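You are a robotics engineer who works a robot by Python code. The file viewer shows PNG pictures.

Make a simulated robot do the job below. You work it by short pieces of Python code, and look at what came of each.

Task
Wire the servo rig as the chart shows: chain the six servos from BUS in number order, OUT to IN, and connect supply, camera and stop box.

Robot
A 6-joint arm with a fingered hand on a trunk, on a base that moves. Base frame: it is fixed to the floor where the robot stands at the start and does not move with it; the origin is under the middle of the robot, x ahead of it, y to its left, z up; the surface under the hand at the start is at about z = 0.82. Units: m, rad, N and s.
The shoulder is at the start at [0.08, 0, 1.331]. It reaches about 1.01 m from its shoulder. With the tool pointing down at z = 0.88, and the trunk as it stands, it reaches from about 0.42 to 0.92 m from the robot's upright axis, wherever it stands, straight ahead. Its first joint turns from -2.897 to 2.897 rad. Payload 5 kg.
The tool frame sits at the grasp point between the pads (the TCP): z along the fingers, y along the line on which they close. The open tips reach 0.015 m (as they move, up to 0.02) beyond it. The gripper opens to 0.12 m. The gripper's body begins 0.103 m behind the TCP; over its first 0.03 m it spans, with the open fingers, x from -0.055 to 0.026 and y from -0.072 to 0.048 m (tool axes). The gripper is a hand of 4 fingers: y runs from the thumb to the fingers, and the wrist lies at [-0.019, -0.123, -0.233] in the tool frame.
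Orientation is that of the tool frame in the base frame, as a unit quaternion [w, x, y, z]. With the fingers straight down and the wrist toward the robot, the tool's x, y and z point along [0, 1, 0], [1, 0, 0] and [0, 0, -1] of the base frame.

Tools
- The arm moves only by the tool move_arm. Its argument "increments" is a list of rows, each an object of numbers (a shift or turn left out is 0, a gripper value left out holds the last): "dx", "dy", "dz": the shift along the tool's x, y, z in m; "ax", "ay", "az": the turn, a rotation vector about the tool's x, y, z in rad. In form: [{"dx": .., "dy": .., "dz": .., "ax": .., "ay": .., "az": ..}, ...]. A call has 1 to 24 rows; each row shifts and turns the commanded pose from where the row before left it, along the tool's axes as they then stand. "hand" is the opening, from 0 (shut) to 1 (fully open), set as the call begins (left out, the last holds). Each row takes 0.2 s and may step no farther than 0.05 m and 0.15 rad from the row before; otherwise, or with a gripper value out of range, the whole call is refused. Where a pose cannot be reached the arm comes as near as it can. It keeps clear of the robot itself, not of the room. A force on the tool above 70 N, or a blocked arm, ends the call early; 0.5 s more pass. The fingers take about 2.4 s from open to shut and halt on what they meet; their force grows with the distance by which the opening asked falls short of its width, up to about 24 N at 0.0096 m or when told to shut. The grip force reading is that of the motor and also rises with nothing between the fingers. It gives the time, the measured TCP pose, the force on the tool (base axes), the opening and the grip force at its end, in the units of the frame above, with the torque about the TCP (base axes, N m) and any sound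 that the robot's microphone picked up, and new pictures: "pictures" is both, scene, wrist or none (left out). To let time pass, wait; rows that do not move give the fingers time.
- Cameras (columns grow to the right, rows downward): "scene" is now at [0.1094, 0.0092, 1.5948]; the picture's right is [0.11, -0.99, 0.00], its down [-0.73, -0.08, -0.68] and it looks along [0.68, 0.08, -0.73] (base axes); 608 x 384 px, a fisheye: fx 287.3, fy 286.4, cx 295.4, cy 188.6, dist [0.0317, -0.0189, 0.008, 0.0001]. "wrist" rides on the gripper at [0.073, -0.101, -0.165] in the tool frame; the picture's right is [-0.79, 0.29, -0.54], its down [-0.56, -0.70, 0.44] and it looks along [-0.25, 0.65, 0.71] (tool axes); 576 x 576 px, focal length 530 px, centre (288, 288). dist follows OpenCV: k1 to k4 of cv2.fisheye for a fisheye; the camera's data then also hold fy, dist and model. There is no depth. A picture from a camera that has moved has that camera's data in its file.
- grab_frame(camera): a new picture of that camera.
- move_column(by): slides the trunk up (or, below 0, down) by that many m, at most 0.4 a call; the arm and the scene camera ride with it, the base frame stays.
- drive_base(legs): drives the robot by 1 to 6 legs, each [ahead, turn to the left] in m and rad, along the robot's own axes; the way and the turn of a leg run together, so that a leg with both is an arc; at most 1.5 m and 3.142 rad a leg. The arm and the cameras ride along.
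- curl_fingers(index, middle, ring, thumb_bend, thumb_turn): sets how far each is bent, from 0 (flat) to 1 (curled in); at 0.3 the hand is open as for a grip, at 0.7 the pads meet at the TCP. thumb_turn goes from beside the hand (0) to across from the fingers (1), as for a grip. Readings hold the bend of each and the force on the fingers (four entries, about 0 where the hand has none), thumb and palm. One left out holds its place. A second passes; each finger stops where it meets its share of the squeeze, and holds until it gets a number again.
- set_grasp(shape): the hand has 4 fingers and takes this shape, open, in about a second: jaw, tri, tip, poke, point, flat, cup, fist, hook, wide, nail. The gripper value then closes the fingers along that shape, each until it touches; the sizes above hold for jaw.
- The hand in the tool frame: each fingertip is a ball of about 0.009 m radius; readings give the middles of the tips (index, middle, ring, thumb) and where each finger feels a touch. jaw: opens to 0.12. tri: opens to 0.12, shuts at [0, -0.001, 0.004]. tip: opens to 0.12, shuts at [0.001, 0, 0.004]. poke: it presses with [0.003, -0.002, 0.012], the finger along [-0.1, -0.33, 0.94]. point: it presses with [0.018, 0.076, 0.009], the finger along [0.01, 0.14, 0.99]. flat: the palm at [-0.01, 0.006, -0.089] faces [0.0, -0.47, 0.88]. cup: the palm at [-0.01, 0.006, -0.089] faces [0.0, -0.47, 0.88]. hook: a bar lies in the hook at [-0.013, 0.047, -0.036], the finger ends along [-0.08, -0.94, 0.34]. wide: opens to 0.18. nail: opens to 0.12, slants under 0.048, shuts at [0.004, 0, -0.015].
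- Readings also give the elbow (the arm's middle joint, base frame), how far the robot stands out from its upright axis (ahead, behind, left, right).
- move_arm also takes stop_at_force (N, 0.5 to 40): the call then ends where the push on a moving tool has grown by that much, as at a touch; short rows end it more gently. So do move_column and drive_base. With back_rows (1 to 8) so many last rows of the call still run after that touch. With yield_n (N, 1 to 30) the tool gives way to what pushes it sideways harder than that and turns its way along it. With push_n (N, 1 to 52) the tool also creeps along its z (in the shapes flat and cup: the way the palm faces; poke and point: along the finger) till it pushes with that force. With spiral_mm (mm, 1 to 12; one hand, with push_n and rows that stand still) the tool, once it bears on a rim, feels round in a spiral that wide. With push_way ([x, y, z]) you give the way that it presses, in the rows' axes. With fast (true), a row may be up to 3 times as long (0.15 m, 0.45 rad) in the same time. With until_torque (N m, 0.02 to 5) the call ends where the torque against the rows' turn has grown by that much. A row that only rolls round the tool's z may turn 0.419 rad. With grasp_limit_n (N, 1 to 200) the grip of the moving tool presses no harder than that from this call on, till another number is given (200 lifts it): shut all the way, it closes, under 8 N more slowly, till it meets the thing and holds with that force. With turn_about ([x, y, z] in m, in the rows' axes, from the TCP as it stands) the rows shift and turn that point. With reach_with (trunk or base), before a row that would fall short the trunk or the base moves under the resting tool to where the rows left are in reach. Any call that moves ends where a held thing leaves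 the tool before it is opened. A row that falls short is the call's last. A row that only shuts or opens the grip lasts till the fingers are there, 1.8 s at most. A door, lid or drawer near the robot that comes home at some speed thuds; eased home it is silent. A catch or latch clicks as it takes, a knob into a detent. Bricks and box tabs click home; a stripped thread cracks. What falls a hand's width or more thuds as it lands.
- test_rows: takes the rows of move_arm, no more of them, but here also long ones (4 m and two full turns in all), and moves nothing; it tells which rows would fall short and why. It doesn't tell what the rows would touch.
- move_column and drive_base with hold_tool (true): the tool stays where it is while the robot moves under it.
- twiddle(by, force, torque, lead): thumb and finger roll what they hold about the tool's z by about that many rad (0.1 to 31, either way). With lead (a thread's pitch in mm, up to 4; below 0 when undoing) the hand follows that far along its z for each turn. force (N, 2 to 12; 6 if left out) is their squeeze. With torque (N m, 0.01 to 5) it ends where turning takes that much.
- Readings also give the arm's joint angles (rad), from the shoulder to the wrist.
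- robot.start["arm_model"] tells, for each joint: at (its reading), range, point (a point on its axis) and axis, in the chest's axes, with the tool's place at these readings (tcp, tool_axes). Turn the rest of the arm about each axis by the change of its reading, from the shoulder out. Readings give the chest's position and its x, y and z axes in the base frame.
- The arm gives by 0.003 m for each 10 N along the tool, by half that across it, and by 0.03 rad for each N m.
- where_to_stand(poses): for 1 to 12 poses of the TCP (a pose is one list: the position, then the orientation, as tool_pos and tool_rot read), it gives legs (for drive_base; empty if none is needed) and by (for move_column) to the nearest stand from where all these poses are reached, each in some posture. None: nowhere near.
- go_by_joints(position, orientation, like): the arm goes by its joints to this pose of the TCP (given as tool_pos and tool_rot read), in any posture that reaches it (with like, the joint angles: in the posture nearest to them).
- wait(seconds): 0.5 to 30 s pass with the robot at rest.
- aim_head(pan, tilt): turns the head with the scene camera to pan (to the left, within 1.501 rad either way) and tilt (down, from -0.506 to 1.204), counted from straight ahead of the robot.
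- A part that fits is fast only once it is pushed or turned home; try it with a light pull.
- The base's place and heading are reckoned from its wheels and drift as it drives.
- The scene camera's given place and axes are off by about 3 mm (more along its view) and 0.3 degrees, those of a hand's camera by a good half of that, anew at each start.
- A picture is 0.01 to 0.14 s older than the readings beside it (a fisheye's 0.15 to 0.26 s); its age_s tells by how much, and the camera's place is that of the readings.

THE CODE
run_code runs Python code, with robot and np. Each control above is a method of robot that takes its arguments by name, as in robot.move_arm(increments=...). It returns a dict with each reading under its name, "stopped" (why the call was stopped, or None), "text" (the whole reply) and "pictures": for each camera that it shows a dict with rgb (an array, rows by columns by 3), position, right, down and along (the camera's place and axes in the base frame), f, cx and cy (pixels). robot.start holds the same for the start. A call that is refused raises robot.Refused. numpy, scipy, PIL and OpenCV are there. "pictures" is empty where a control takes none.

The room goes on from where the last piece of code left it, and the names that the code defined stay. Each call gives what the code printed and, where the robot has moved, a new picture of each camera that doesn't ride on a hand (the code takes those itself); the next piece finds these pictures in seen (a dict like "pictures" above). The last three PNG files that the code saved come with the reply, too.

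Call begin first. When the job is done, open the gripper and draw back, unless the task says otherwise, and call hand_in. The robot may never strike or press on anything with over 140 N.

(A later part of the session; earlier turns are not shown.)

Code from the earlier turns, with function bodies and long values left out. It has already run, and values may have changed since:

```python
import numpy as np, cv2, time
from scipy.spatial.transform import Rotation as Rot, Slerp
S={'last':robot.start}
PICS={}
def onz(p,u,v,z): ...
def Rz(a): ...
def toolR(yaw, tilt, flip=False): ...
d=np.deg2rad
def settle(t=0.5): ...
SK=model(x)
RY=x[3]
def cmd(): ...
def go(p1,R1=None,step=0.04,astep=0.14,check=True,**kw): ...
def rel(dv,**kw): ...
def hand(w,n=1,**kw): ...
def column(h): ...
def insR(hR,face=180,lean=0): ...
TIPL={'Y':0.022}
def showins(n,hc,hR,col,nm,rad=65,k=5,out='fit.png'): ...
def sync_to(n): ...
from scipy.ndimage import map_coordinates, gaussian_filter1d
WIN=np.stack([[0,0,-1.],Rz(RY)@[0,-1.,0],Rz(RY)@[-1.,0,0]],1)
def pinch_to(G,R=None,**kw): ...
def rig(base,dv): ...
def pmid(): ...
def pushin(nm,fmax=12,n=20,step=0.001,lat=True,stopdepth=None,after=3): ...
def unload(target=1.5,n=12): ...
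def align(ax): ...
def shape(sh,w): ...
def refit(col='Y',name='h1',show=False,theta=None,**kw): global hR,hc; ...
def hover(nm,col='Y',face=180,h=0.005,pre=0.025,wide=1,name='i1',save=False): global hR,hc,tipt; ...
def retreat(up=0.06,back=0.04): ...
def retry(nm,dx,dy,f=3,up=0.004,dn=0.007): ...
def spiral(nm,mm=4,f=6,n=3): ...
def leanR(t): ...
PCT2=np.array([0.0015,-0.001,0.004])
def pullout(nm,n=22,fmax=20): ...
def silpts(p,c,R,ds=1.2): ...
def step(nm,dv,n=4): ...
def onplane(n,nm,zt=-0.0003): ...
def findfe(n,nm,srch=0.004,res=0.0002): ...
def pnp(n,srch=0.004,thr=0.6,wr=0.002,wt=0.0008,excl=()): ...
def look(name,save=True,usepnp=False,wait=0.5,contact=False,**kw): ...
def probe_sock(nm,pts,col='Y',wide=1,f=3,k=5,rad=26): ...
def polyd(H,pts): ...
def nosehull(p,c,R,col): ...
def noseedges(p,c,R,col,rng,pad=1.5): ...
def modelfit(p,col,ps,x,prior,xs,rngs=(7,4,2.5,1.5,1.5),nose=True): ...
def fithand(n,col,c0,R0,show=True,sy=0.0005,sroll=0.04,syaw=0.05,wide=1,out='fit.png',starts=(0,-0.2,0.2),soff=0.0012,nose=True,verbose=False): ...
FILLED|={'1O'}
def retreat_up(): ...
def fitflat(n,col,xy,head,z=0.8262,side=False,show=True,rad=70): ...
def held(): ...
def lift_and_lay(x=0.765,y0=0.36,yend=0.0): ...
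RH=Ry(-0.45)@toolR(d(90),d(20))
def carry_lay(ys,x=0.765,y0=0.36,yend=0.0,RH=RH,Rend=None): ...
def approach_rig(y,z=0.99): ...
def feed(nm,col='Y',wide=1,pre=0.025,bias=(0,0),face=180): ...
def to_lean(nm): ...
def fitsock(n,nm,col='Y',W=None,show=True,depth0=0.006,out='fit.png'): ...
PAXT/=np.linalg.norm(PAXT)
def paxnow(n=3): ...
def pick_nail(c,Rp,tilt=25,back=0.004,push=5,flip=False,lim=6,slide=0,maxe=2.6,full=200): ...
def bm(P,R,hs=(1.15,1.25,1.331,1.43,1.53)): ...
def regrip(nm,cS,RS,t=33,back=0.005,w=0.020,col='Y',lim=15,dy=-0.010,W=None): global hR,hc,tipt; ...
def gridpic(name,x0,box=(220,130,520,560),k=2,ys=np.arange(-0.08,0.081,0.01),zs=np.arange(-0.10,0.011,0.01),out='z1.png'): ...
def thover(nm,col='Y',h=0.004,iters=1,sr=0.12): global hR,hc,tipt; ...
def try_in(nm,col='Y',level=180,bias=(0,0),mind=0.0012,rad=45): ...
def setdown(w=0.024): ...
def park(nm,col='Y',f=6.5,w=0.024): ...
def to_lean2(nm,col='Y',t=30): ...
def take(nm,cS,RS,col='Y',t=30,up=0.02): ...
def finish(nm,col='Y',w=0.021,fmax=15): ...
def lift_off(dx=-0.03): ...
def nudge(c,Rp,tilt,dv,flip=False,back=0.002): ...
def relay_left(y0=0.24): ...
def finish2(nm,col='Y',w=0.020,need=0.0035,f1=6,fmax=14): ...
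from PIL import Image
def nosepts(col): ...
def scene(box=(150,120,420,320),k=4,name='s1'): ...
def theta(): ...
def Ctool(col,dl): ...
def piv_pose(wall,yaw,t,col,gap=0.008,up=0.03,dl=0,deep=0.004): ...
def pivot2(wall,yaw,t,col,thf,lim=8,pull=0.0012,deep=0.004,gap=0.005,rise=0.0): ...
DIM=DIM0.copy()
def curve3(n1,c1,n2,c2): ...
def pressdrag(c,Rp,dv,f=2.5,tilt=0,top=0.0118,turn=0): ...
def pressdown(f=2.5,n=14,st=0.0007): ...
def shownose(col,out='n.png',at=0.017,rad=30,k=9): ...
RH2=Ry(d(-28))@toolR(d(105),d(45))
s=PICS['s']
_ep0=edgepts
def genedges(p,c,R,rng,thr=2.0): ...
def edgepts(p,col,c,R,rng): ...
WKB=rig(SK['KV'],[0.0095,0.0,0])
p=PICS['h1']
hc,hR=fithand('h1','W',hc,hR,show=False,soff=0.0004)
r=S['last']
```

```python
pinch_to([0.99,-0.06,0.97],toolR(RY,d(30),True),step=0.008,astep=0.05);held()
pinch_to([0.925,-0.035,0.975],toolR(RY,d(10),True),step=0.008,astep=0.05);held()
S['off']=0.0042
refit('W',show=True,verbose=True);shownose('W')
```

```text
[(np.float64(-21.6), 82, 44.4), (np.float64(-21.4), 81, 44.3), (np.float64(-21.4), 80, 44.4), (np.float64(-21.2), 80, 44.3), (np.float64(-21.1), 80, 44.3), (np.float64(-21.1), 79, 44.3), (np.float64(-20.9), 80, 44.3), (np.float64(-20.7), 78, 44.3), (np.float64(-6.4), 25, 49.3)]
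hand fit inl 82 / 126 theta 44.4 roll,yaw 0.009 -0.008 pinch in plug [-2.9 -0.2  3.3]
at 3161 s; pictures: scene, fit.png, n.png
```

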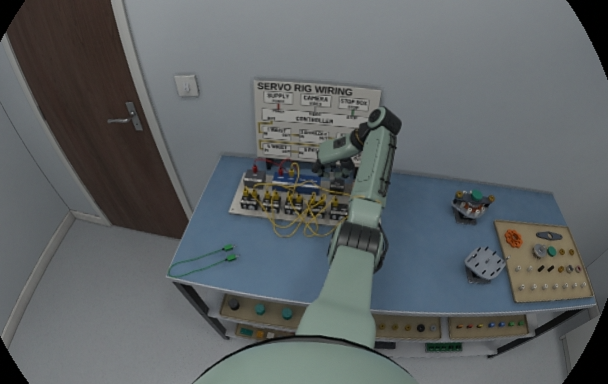

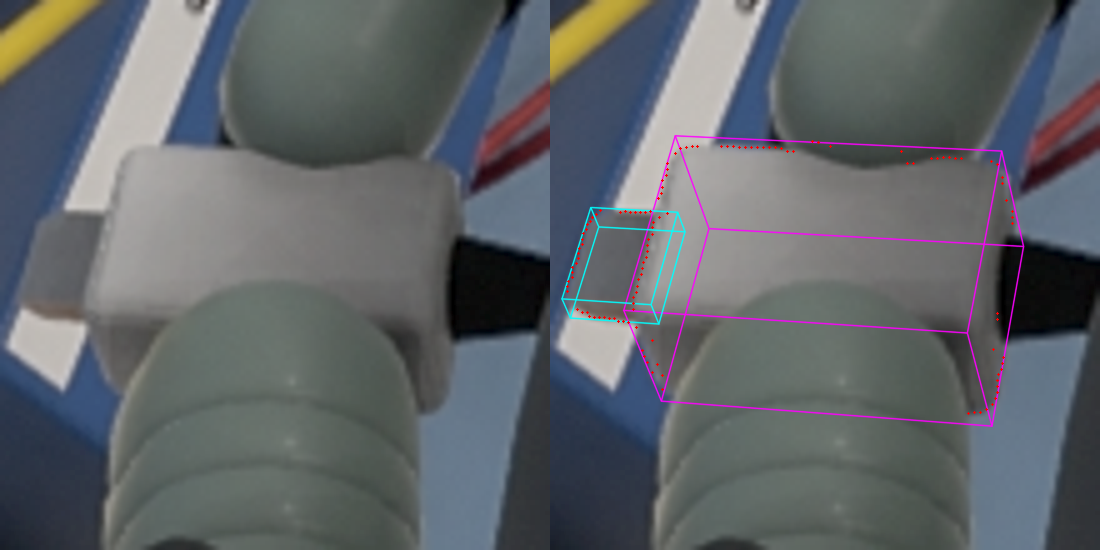

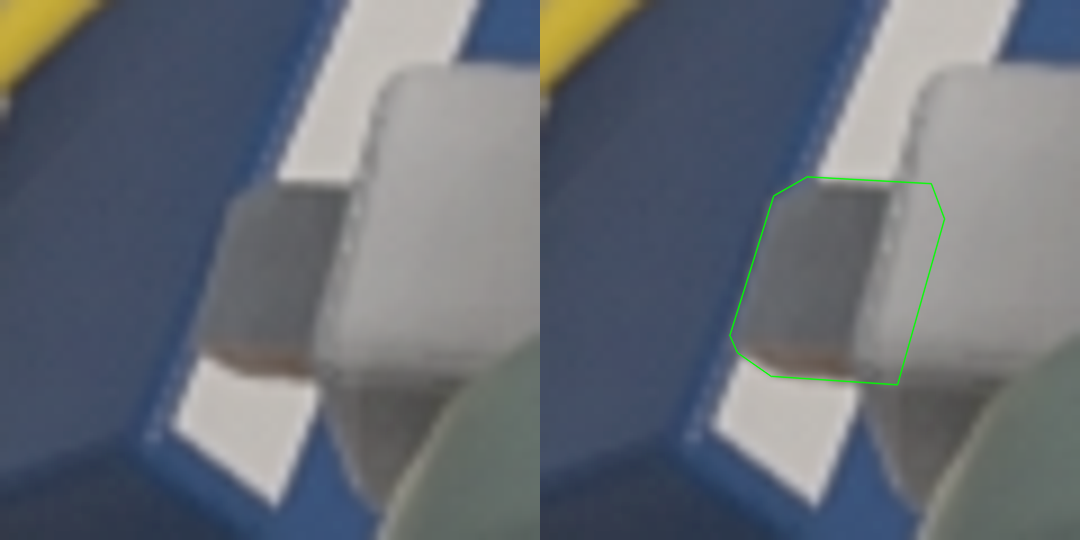

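```python
tipt=hc+hR[:,0]*TIPL['W'];Ri=insR(hR,180);hc0,hR0=hc.copy(),hR.copy()
go(SK['KV']+[-0.01,0,0.065]-Ri@tipt,Ri,step=0.008,astep=0.05);held()
r=go(SK['KV']+[0,0,0.02]-Ri@tipt,Ri,step=0.005,stop_at_force=3);held()
hover('KV','W',face=180,h=0.004,pre=0.015)
print(np.round((hc+hR[:,0]*TIPL['W']-tipt)*1e3,2))
Image.fromarray(PICS['i1']['rgb']).resize((1152,1152),Image.BICUBIC).save('h1.png')
```

```text
hand fit inl 69 / 112 theta 42.5 roll,yaw 0.011 0.0 pinch in plug [-2.6 -0.5  2.7]
tip-socket (rig frame, mm) [0.64 0.09 4.88] axis [ 0.032  0.01  -0.999] wide [ 0.001 -1.    -0.012]
[-0.16 -0.24 -0.27]
at 3168 s; pictures: scene, z1.png, h1.png
```

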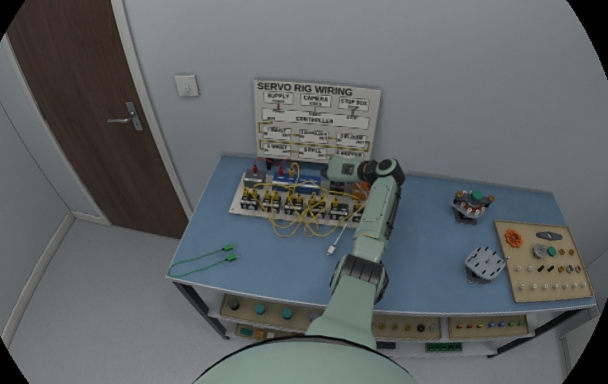

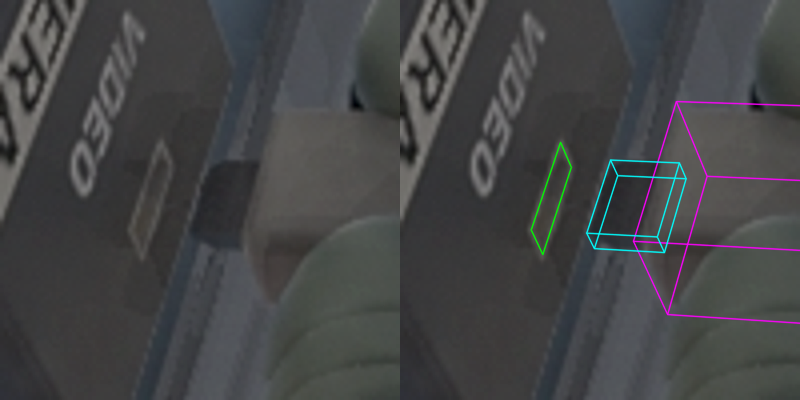

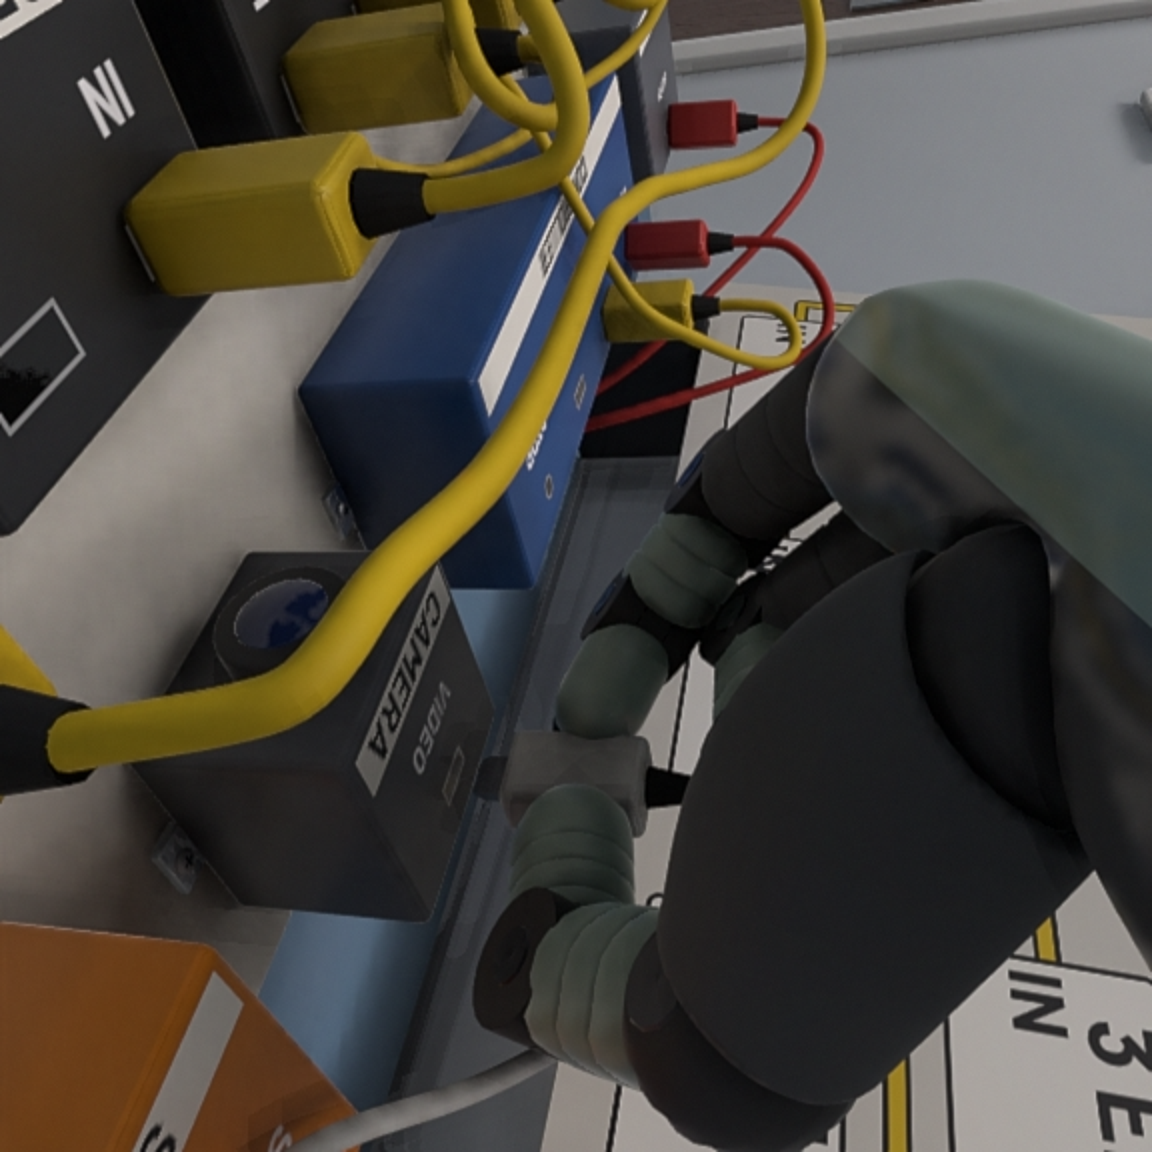

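```python
hc=(hc+hc0)/2;hR=Rot.from_matrix(np.array([hR,hR0])).mean().as_matrix()
ok=try_in('KV','W',level=180,rad=35);print(ok)
```

```text
t 3172.5 pos [1.016, -0.06, 0.8847] F [-1.3, -0.9, 1.3] M [-0.03, 0.03, 0.0] w 0.0077 ff [20.8, 0.1, 0.1, 0.0, 21.7, 0.0] stopped stopped in row 16: the force on the tool changed by as much as was asked; the commanded pose now lies on the row's line, as far along as the tool got
tip [-0.3 -0.5 -2.4] F [-1.3, -0.9, 1.3] None ff [20.8, 0.1, 0.1, 0.0, 21.7, 0.0] w 0.0077 stop True
tip-socket (rig frame, mm) [-0.48  0.3  -1.71] axis [ 0.    -0.002 -1.   ] wide [ 0.    -1.     0.002]
[-1.66, -1.0, 1.15]
True
at 3173 s; pictures: scene, z1.png
```

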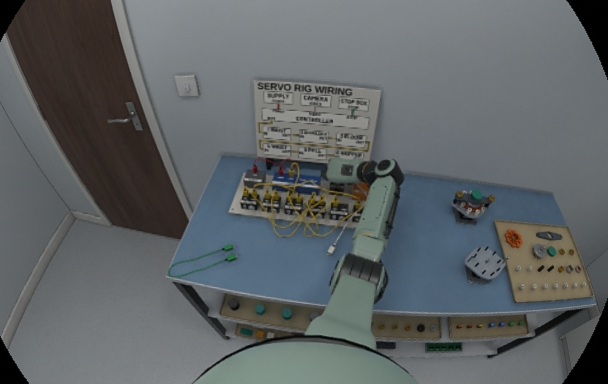

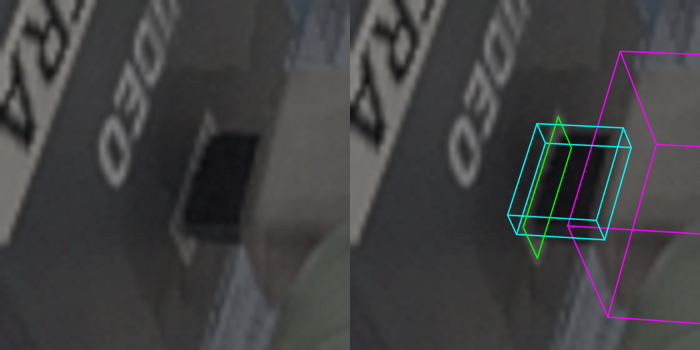

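```python
ok=pushin('KV',fmax=12,n=16,after=2)
print(ok)
look('p1',usepnp=True,save=False,contact=True,excl=('KV',))
c,R,dep=fitsock('p1','KV','W')
```

```text
-2.3:(-0.5 -0.1 1.9) | -2.5:(-0.8 0.1 3.5) | -2.9:(-0.3 0.2 5.3) | -3.0:(0.3 0.7 5.6) | -3.4:(0.1 0.2 7.2) | -6.5:(-0.5 0.4 7.2) | -6.7:(-0.0 0.4 8.3) | -6.5:(-0.5 -1.0 9.2) | -6.5:(-0.3 -0.6 9.2) | -8.1:(-0.9 -0.3 7.7)heard: snap | -8.2:(-0.3 0.1 9.3) | -8.2:(-0.8 0.1 9.5)
ff [22.9, 0.0, 0.0, 0.0, 23.0, 0.0] stopped None snap True
True
in socket KV depth mm 6.2 axis [-0.001 -0.015 -1.   ] inl 20 31
at 3185 s; pictures: scene, fit.png
```

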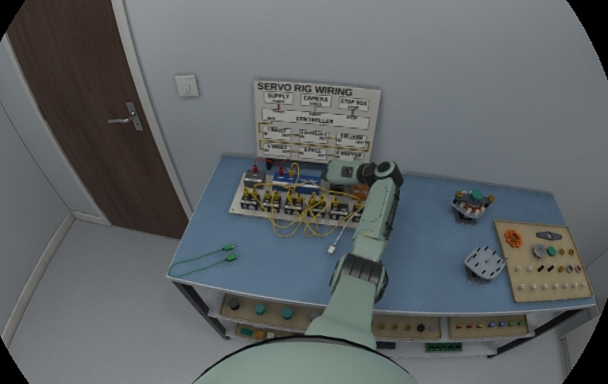

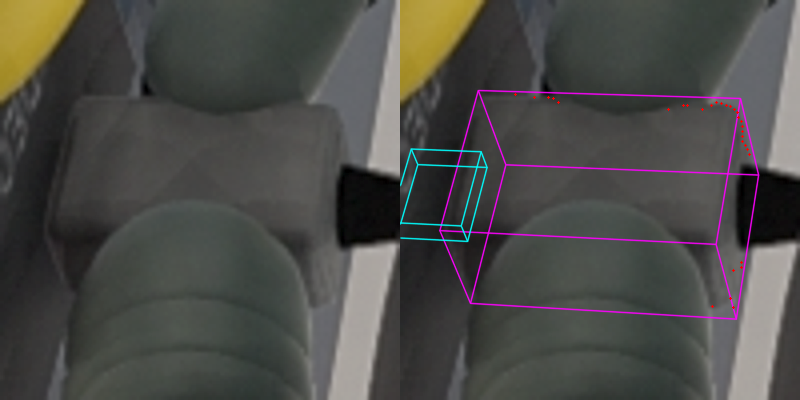

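```python
FILLED.add('KV');unload();hand(0.024,4)
R=cmd()[1]
r=rel(-0.012*R[:,2]+[0,0,0.006],step=0.003,stop_at_force=3)
r=rel(-0.02*R[:,2]+[0,0,0.02],step=0.005,stop_at_force=3)
r=rel([-0.015,0,0.06],step=0.008,stop_at_force=3)
shape('tip',0.022);S['pc']=PCT2.copy()
pinch_to(rig(SK['KV'],[-0.02,0.01,0.14]),leanR(22)@align(PAXT),step=0.015,astep=0.08)
r=pinch_to(rig(SK['KV'],[-0.003,0.005,0.09]),step=0.008,stop_at_force=3)
look('g1',usepnp=True);sync_to('g1');cS,RS,dep=fitsock('g1','KV','W',depth0=0.006)
Image.fromarray(PICS['g1']['rgb']).resize((1152,1152),Image.BICUBIC).save('g1.png')
```

```text
t 3185.9 pos [1.015, -0.0597, 0.8791] F [-2.0, 0.3, 7.0] M [-0.01, 0.05, -0.04] w 0.0078 ff [22.7, 0.0, 0.0, 0.0, 22.6, 0.1] stopped None
pnp 2 0.15 [-0.2  0.   0.2  0.1 -0.4  0.5]
in socket KV depth mm 7.2 axis [-0.073  0.026 -0.997] inl 100 115
at 3209 s; pictures: scene, fit.png, g1.png
```

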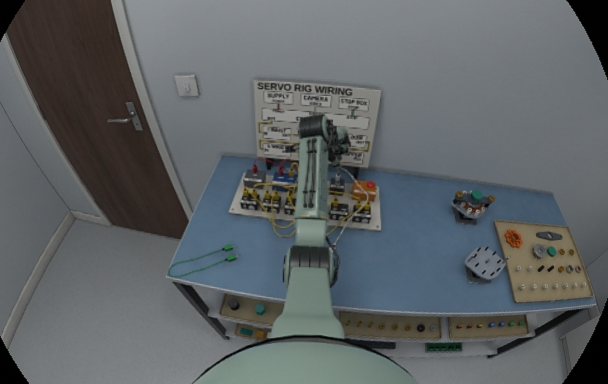

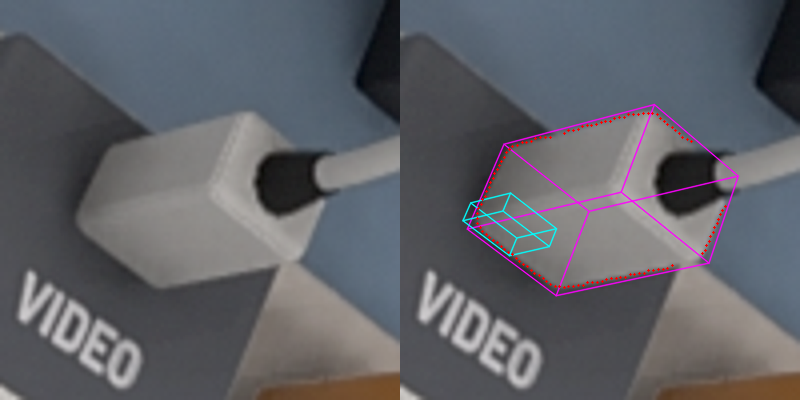

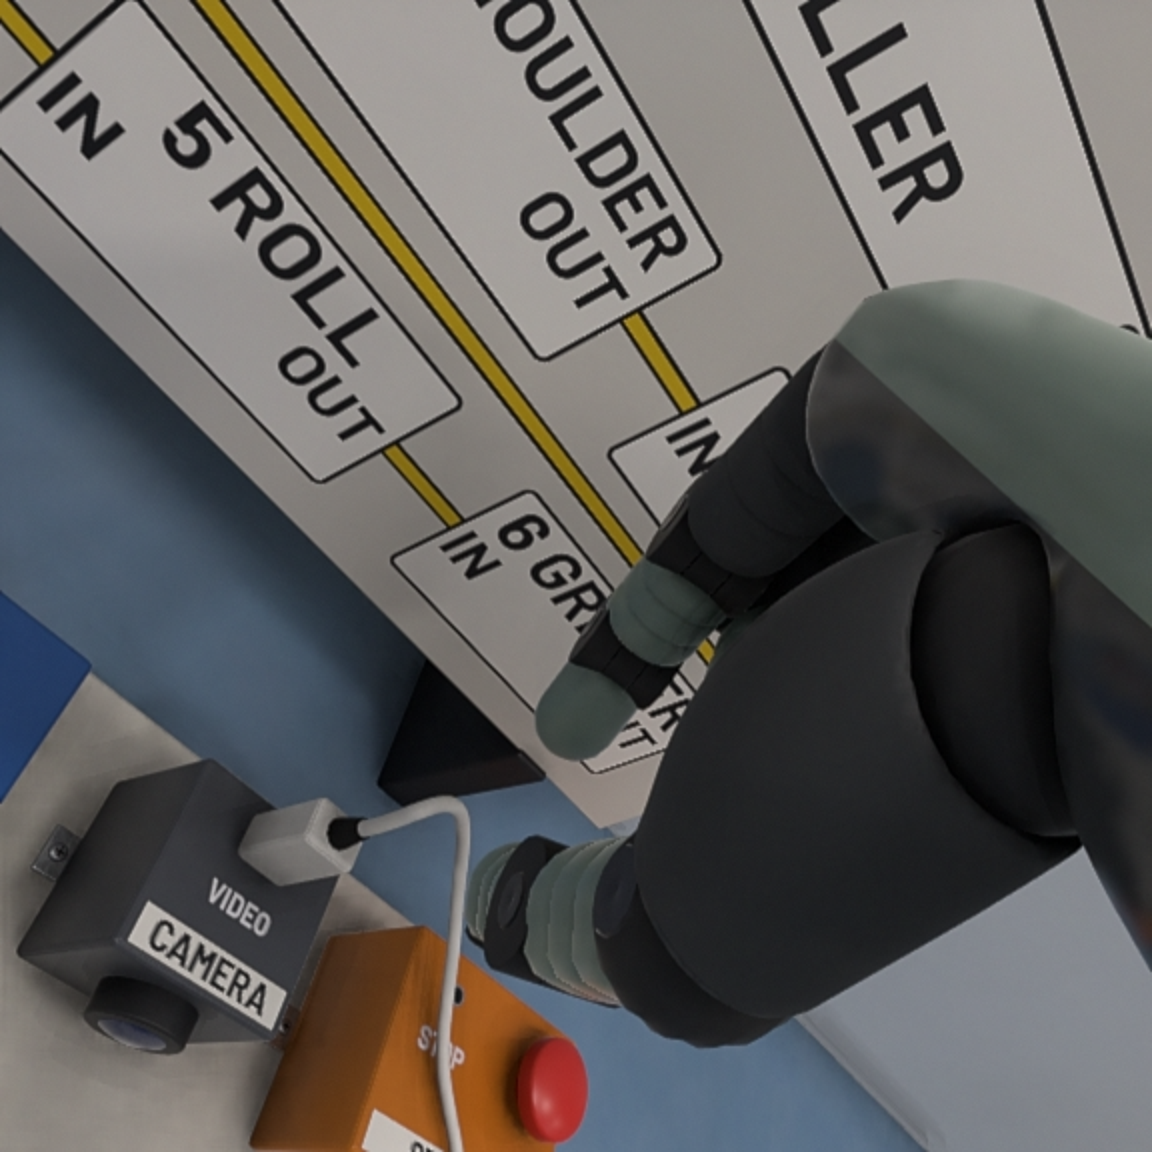

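```python
cS=SK['KV']+np.array([0.0003,0,DIM[0]+0.0003]);RS=WIN.copy()
ok=regrip('KV',cS,RS,t=22,back=0.006,dy=0,lim=15,col='W');print(ok)
look('g3',usepnp=True,contact=True,save=False)
Image.fromarray(PICS['g3']['rgb']).resize((1152,1152),Image.BICUBIC).save('g1.png')
```

```text
pnp 2 0.03 [ 0.   0.   0.1 -0.1 -0.8  0.3]
in socket KV depth mm 7.1 axis [-0.061  0.011 -0.998] inl 61 73
t 3218.1 pos [1.0077, -0.0606, 0.8958] F [-1.3, 1.2, -0.7] M [0.0, 0.03, -0.04] w 0.0039 ff [14.2, 0.0, 0.0, 0.1, 15.2, 0.0] stopped None
[[0.0023, 0.0117, 0.0053], [-0.0119, -0.0032, -0.0695], [-0.0335, -0.0043, -0.078], [-0.0001, -0.0128, 0.0038]] [[0.0023, 0.0054, 0.0047], None, None, [-0.0007, -0.0056, 0.0032]]
True
pnp 2 0.09 [-0.   0.2  0.3 -0.1 -1.3  0.3]
at 3219 s; pictures: scene, z1.png, g1.png
```

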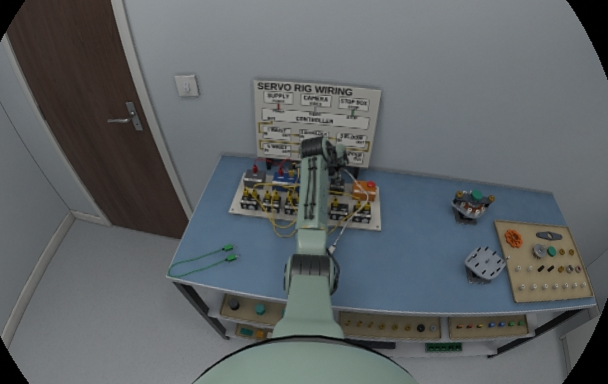

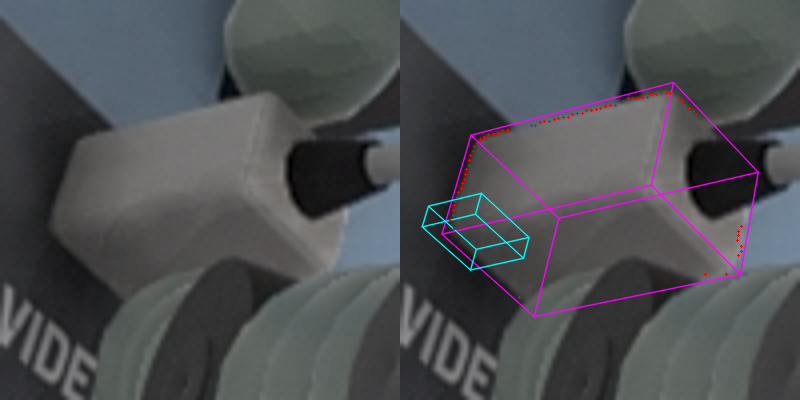

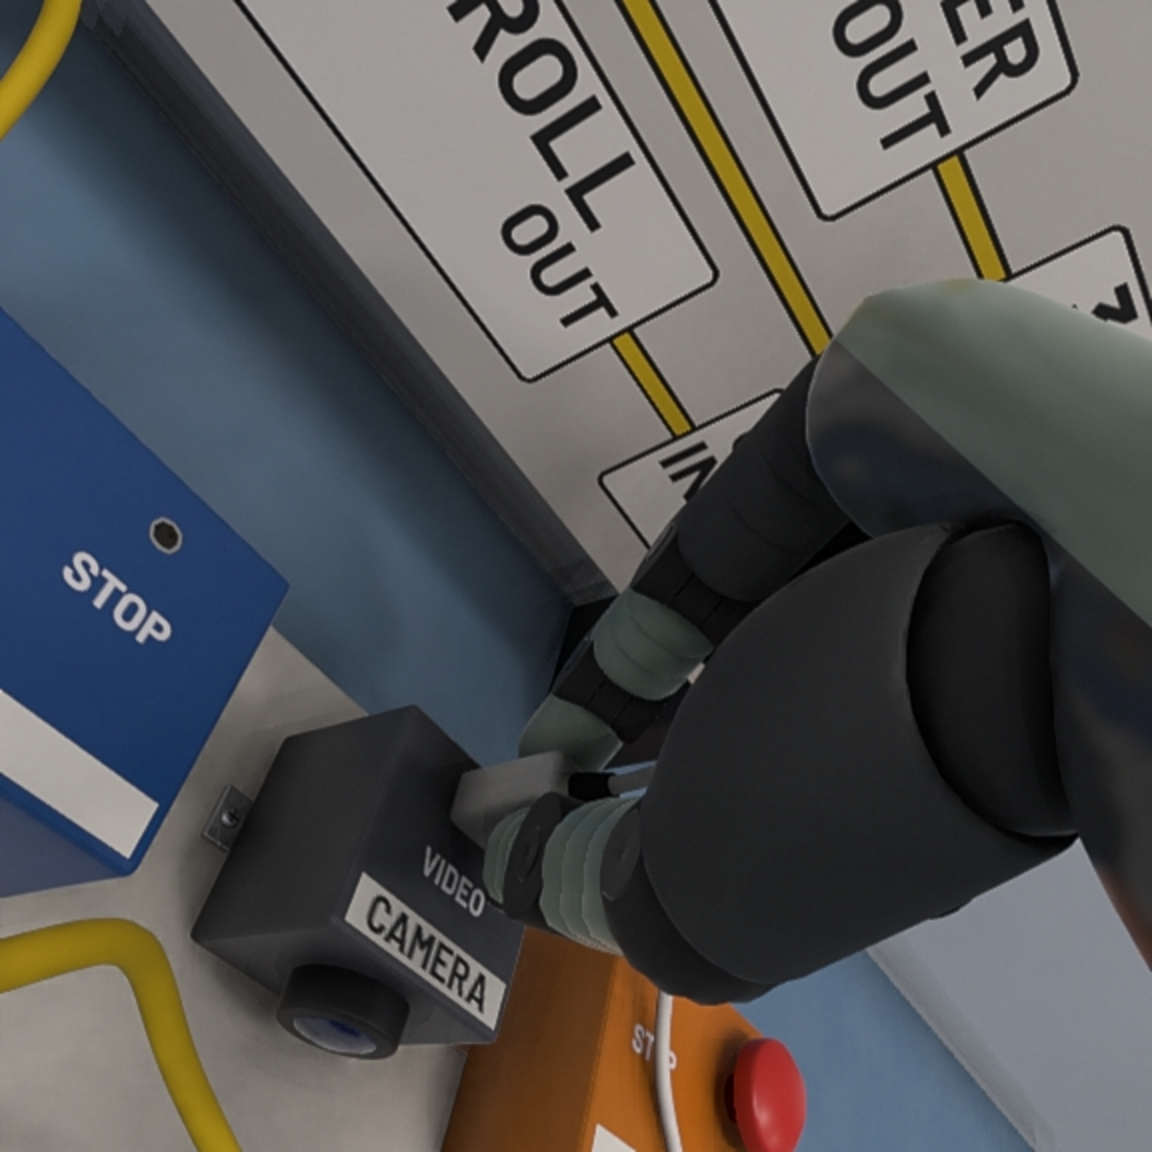

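```python
P,R=PICS['g3']['tool'];hcK=R.T@(cS-P);hRK=R.T@RS;tipK=hcK+hRK[:,0]*TIPL['W']
hc,hR=fithand('g3','W',hcK,hRK,show=True,wide=2,sroll=0.12,syaw=0.12,out='f1.png',starts=(0,),nose=False);tip1=hc+hR[:,0]*TIPL['W'];print('fit vs socket',np.round((tip1-tipK)*1e3,1))
tipt=tipK.copy()
pullout('KV',n=14,fmax=14);FILLED.discard('KV')
rel([0,0,0.015],step=0.005);r=settle();print(r['mean force'])
S['pax']=paxnow();print(S['pax'])
refit('W',show=True,wide=2,sroll=0.12,syaw=0.12);tip2=hc+hR[:,0]*TIPL['W'];print('now vs socket',np.round((tip2-tipK)*1e3,1))
```

```text
hand fit inl 51 / 51 theta 20.6 roll,yaw 0.001 -0.027 pinch in plug [-6.3  0.4  0.1]
fit vs socket [-0.1 -0.3  0.2]
-6.5:(-0.8 0.3 -1.5) | -6.2:(-2.0 0.3 -3.9) | -6.0:(-1.9 0.7 -6.4) | -3.2:(-0.8 0.8 -7.2) | -3.0:(-1.2 1.0 -7.2) | 2.2:(-0.2 0.0 0.5)heard: pop | 3.0:(-0.3 0.1 -0.0)
ff [14.9, 0.0, 0.1, 0.0, 14.8, 0.0] None
[0.44, -0.2, 0.22]
[0.1215 0.9913 0.0509]
hand fit inl 72 / 88 theta 17.9 roll,yaw -0.032 0.005 pinch in plug [-6.4  1.  -0. ]
now vs socket [-0.7 -0.   0.8]
at 3229 s; pictures: scene, f1.png, fit.png
```

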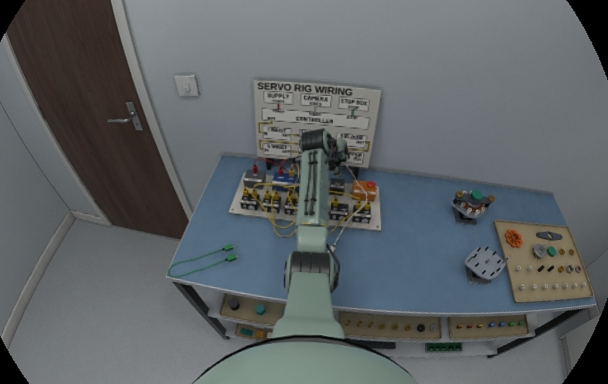

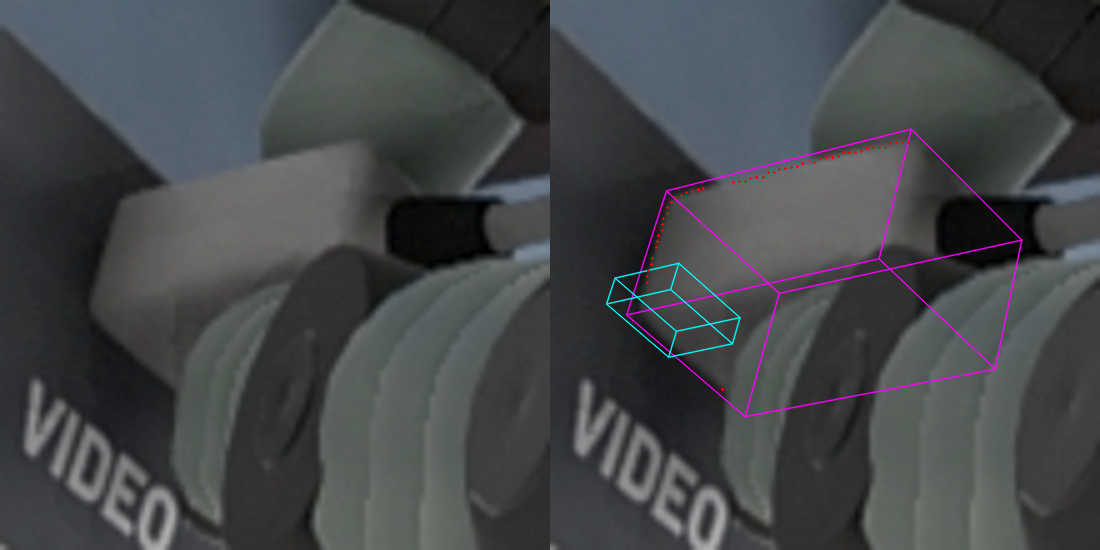

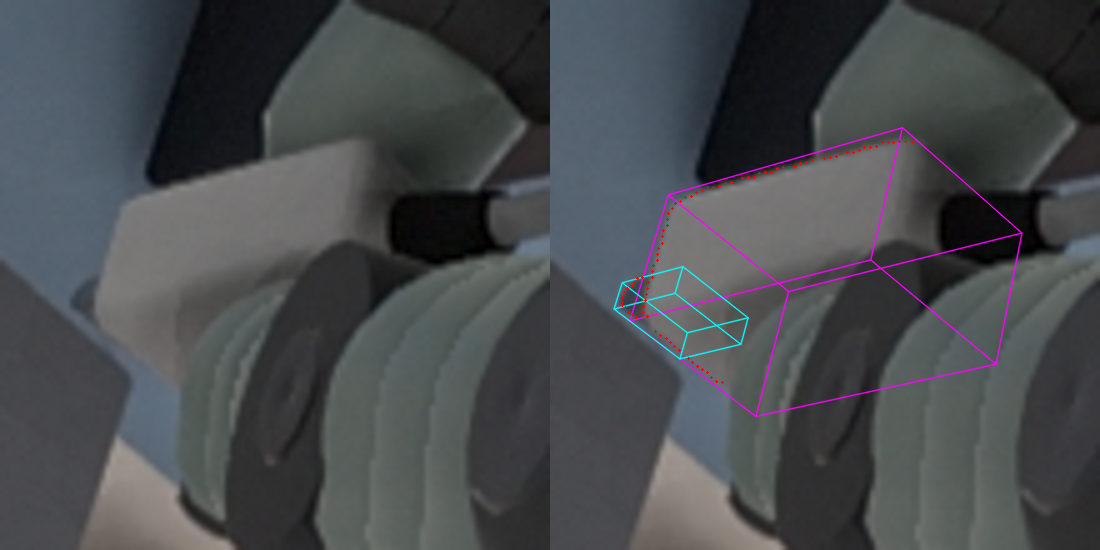

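```python
tipt=hc+hR[:,0]*TIPL['W'];Ri=insR(hR,180)
go(rig(SK['KV'],[0,0.02,0.045])-Ri@tipt,Ri,step=0.006,astep=0.03);held()
r=go(rig(SK['CV'],[0,-0.03,0.04])-Ri@tipt,Ri,step=0.006,stop_at_force=3);held()
r=go(rig(SK['CV'],[0,-0.02,0.01])-Ri@tipt,Ri,step=0.004,stop_at_force=3);held()
r=go(rig(SK['CV'],[0,0,0.008])-Ri@tipt,Ri,step=0.003,stop_at_force=3);held();print(settle()['mean force'])
thover('CV','W',h=0.005,iters=1)
print(np.round((hc+hR[:,0]*TIPL['W']-tipK)*1e3,1))
Image.fromarray(PICS['i1']['rgb']).resize((1152,1152),Image.BICUBIC).save('g1.png')
```

```text
[-0.28, -0.38, 0.5]
hand fit inl 37 / 41 theta 23.0 roll,yaw -0.22 -0.012 pinch in plug [-6.1  0.8  0.1]
tip-socket (rig frame, mm) [-0.22  2.8   4.88] axis [-0.015  0.092 -0.996] wide [-0.19  -0.978 -0.086]
[ 1.6 -0.6 -0.6]
at 3239 s; pictures: scene, z1.png, g1.png
```

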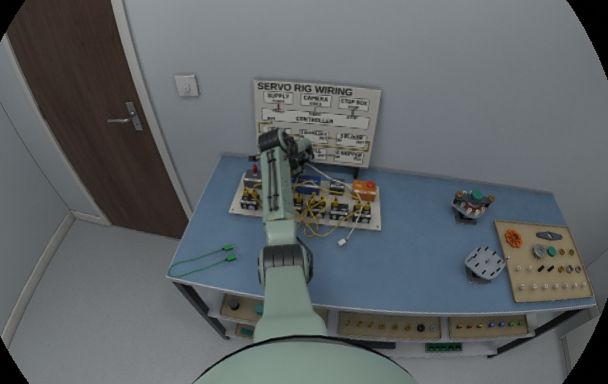

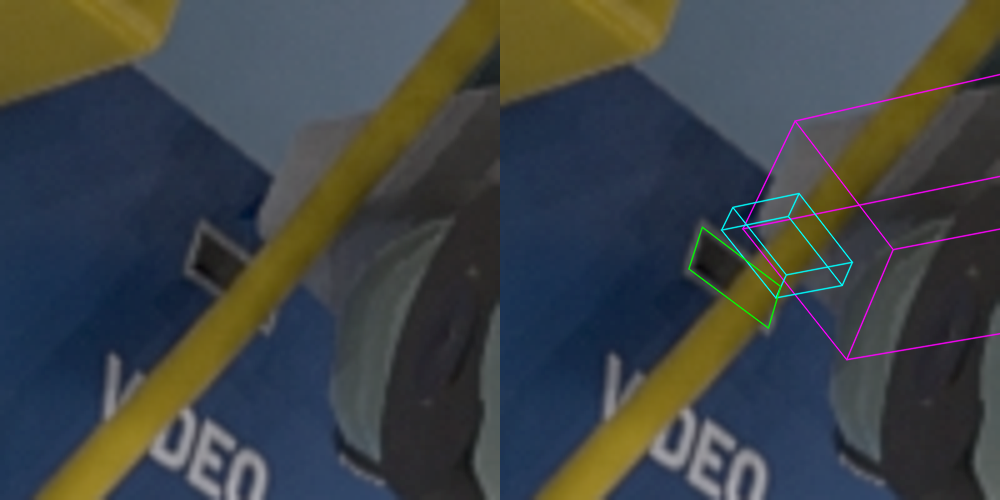

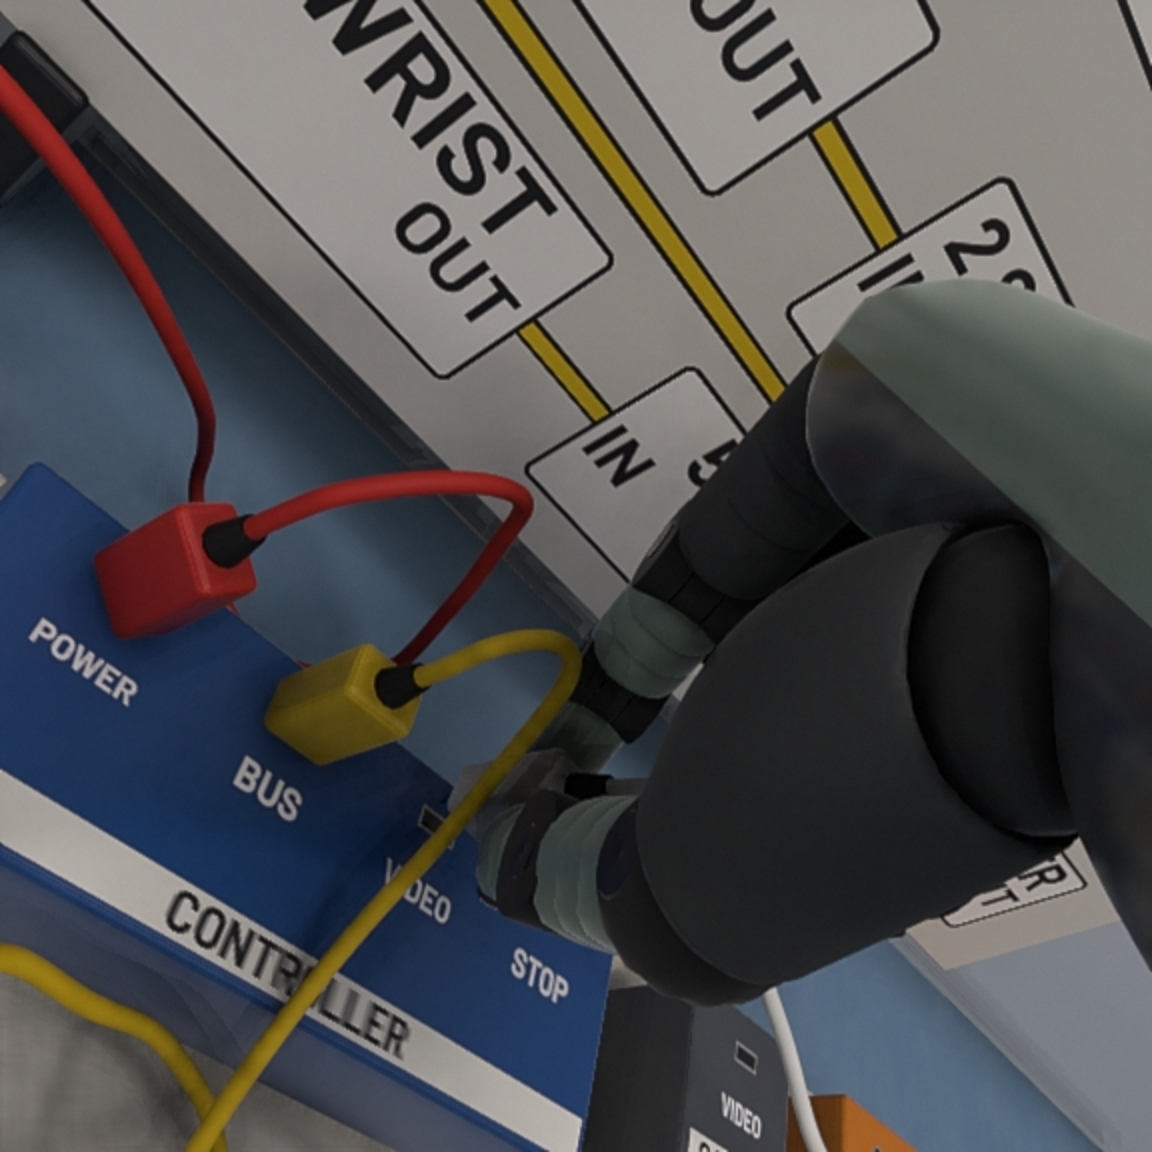

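```python
rel(Rz(RY)@np.array([0,-0.016,0.002]),step=0.003)
look('h2',usepnp=True,save=False);sync_to('h2')
hc,hR=fithand('h2','W',hcK,hRK,show=True,wide=2,sroll=0.05,syaw=0.08,verbose=True);print(np.round((hc+hR[:,0]*TIPL['W']-tipK)*1e3,1))
scene((270,140,400,270),8)
```

```text
[(np.float64(-18.3), 72, 20.9), (np.float64(-18.2), 73, 20.8), (np.float64(-18.1), 71, 20.8), (np.float64(-18.1), 72, 19.0), (np.float64(-18.1), 72, 19.0), (np.float64(-17.7), 71, 20.5), (np.float64(-17.7), 71, 20.4), (np.float64(-17.7), 71, 20.4), (np.float64(-17.6), 72, 19.3)]
hand fit inl 72 / 76 theta 20.9 roll,yaw -0.078 0.013 pinch in plug [-6.7  0.9  0.1]
[ 0.3 -0.1 -0.1]
at 3241 s; pictures: scene, fit.png, s1.png
```

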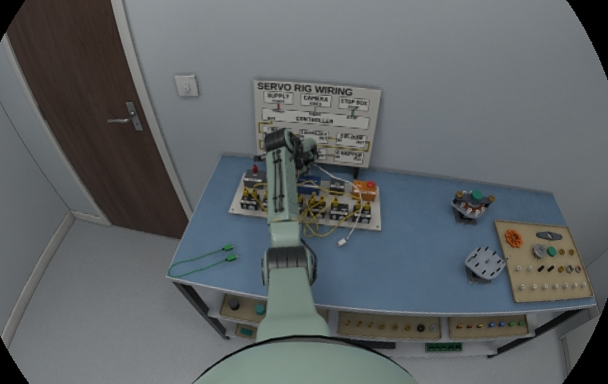

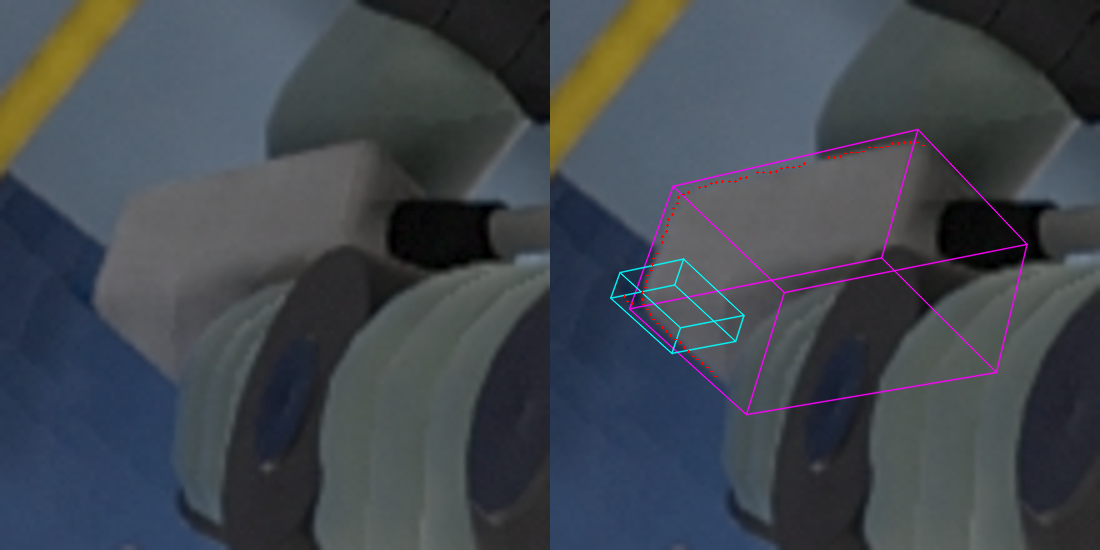

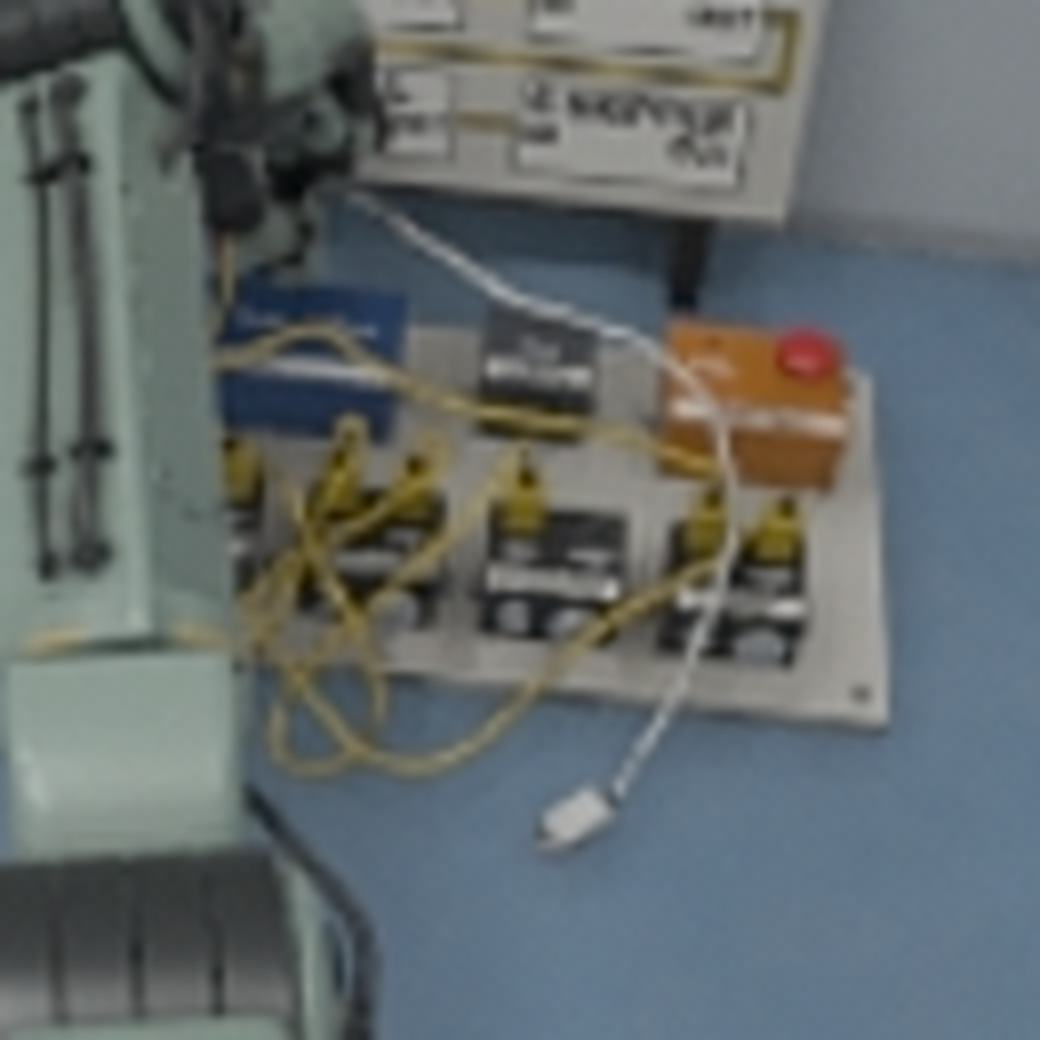

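```python
tipn=hc+hR[:,0]*TIPL['W'];hR=Rot.from_matrix(np.array([hR,hRK])).mean().as_matrix();hc=tipn-hR[:,0]*TIPL['W'];tipt=tipn
Ri=insR(hR,180);go(rig(SK['CV'],[0,0,0.004])-Ri@tipt,Ri,step=0.002,astep=0.02,free=False)
look('i1',usepnp=True,save=False,excl=('CV',));sync_to('i1');showins('i1',hc,hR,'W','CV',rad=35,k=6,out='f1.png')
ok=try_in('CV','W',level=180,rad=35);print(ok)
```

```text
tip-socket (rig frame, mm) [0.62 0.05 3.31] axis [ 0.001 -0.001 -1.   ] wide [ 0.001 -1.     0.001]
t 3249.1 pos [1.0126, 0.0647, 0.8998] F [0.3, 0.1, 0.8] M [-0.03, 0.01, 0.0] w 0.0059 ff [15.4, 0.0, 0.1, 0.0, 15.0, 0.0] stopped stopped in row 18: the force on the tool changed by as much as was asked; the commanded pose now lies on the row's line, as far along as the tool got
tip [-0.3  2.3 -2.7] F [0.3, 0.1, 0.8] None ff [15.4, 0.0, 0.1, 0.0, 15.0, 0.0] w 0.0059 stop True
tip-socket (rig frame, mm) [ 0.43  0.87 -1.83] axis [ 0.002 -0.002 -1.   ] wide [ 0.001 -1.     0.002]
[0.2, -0.5, 1.39]
True
at 3250 s; pictures: scene, f1.png, z1.png
```

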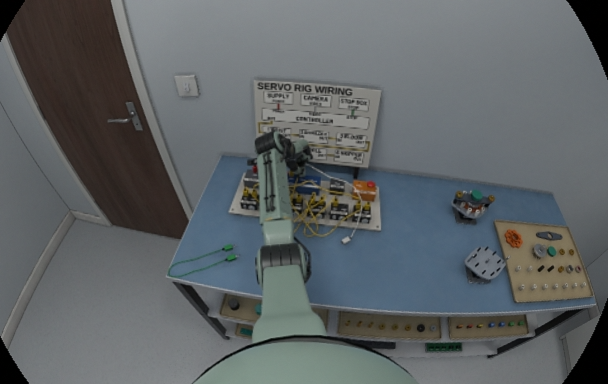

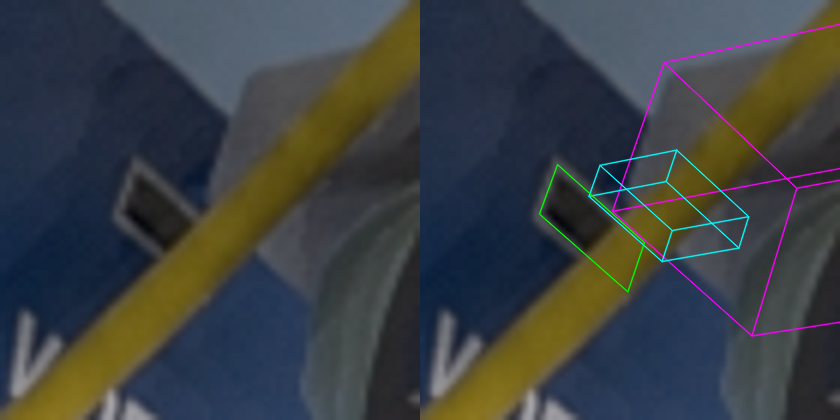

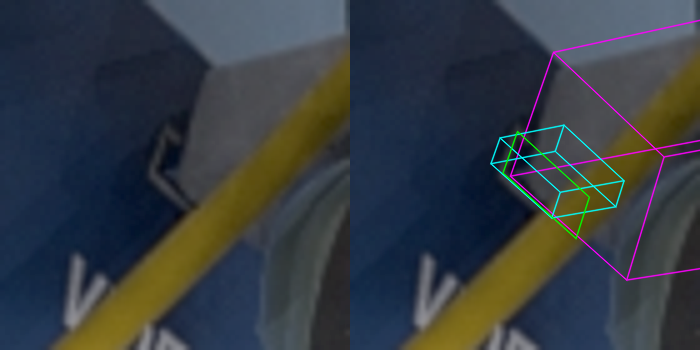

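```python
pushin('CV',fmax=6,n=8)
look('i2',usepnp=True,contact=True,save=False,excl=('CV',));e=showins('i2',hc,hR,'W','CV',rad=45,k=5,out='z1.png')
```

```text
-2.4:(-0.2 -0.7 2.3) | -2.9:(0.1 -0.2 4.8) | -3.1:(-0.7 -0.5 5.3) | -3.6:(-0.4 0.1 6.1)
ff [15.7, 0.0, 0.0, 0.0, 16.4, 0.0] stopped None snap False
tip-socket (rig frame, mm) [ 0.53  0.33 -3.33] axis [ 0.004 -0.002 -1.   ] wide [ 0.002 -1.     0.002]
at 3254 s; pictures: scene, z1.png
```

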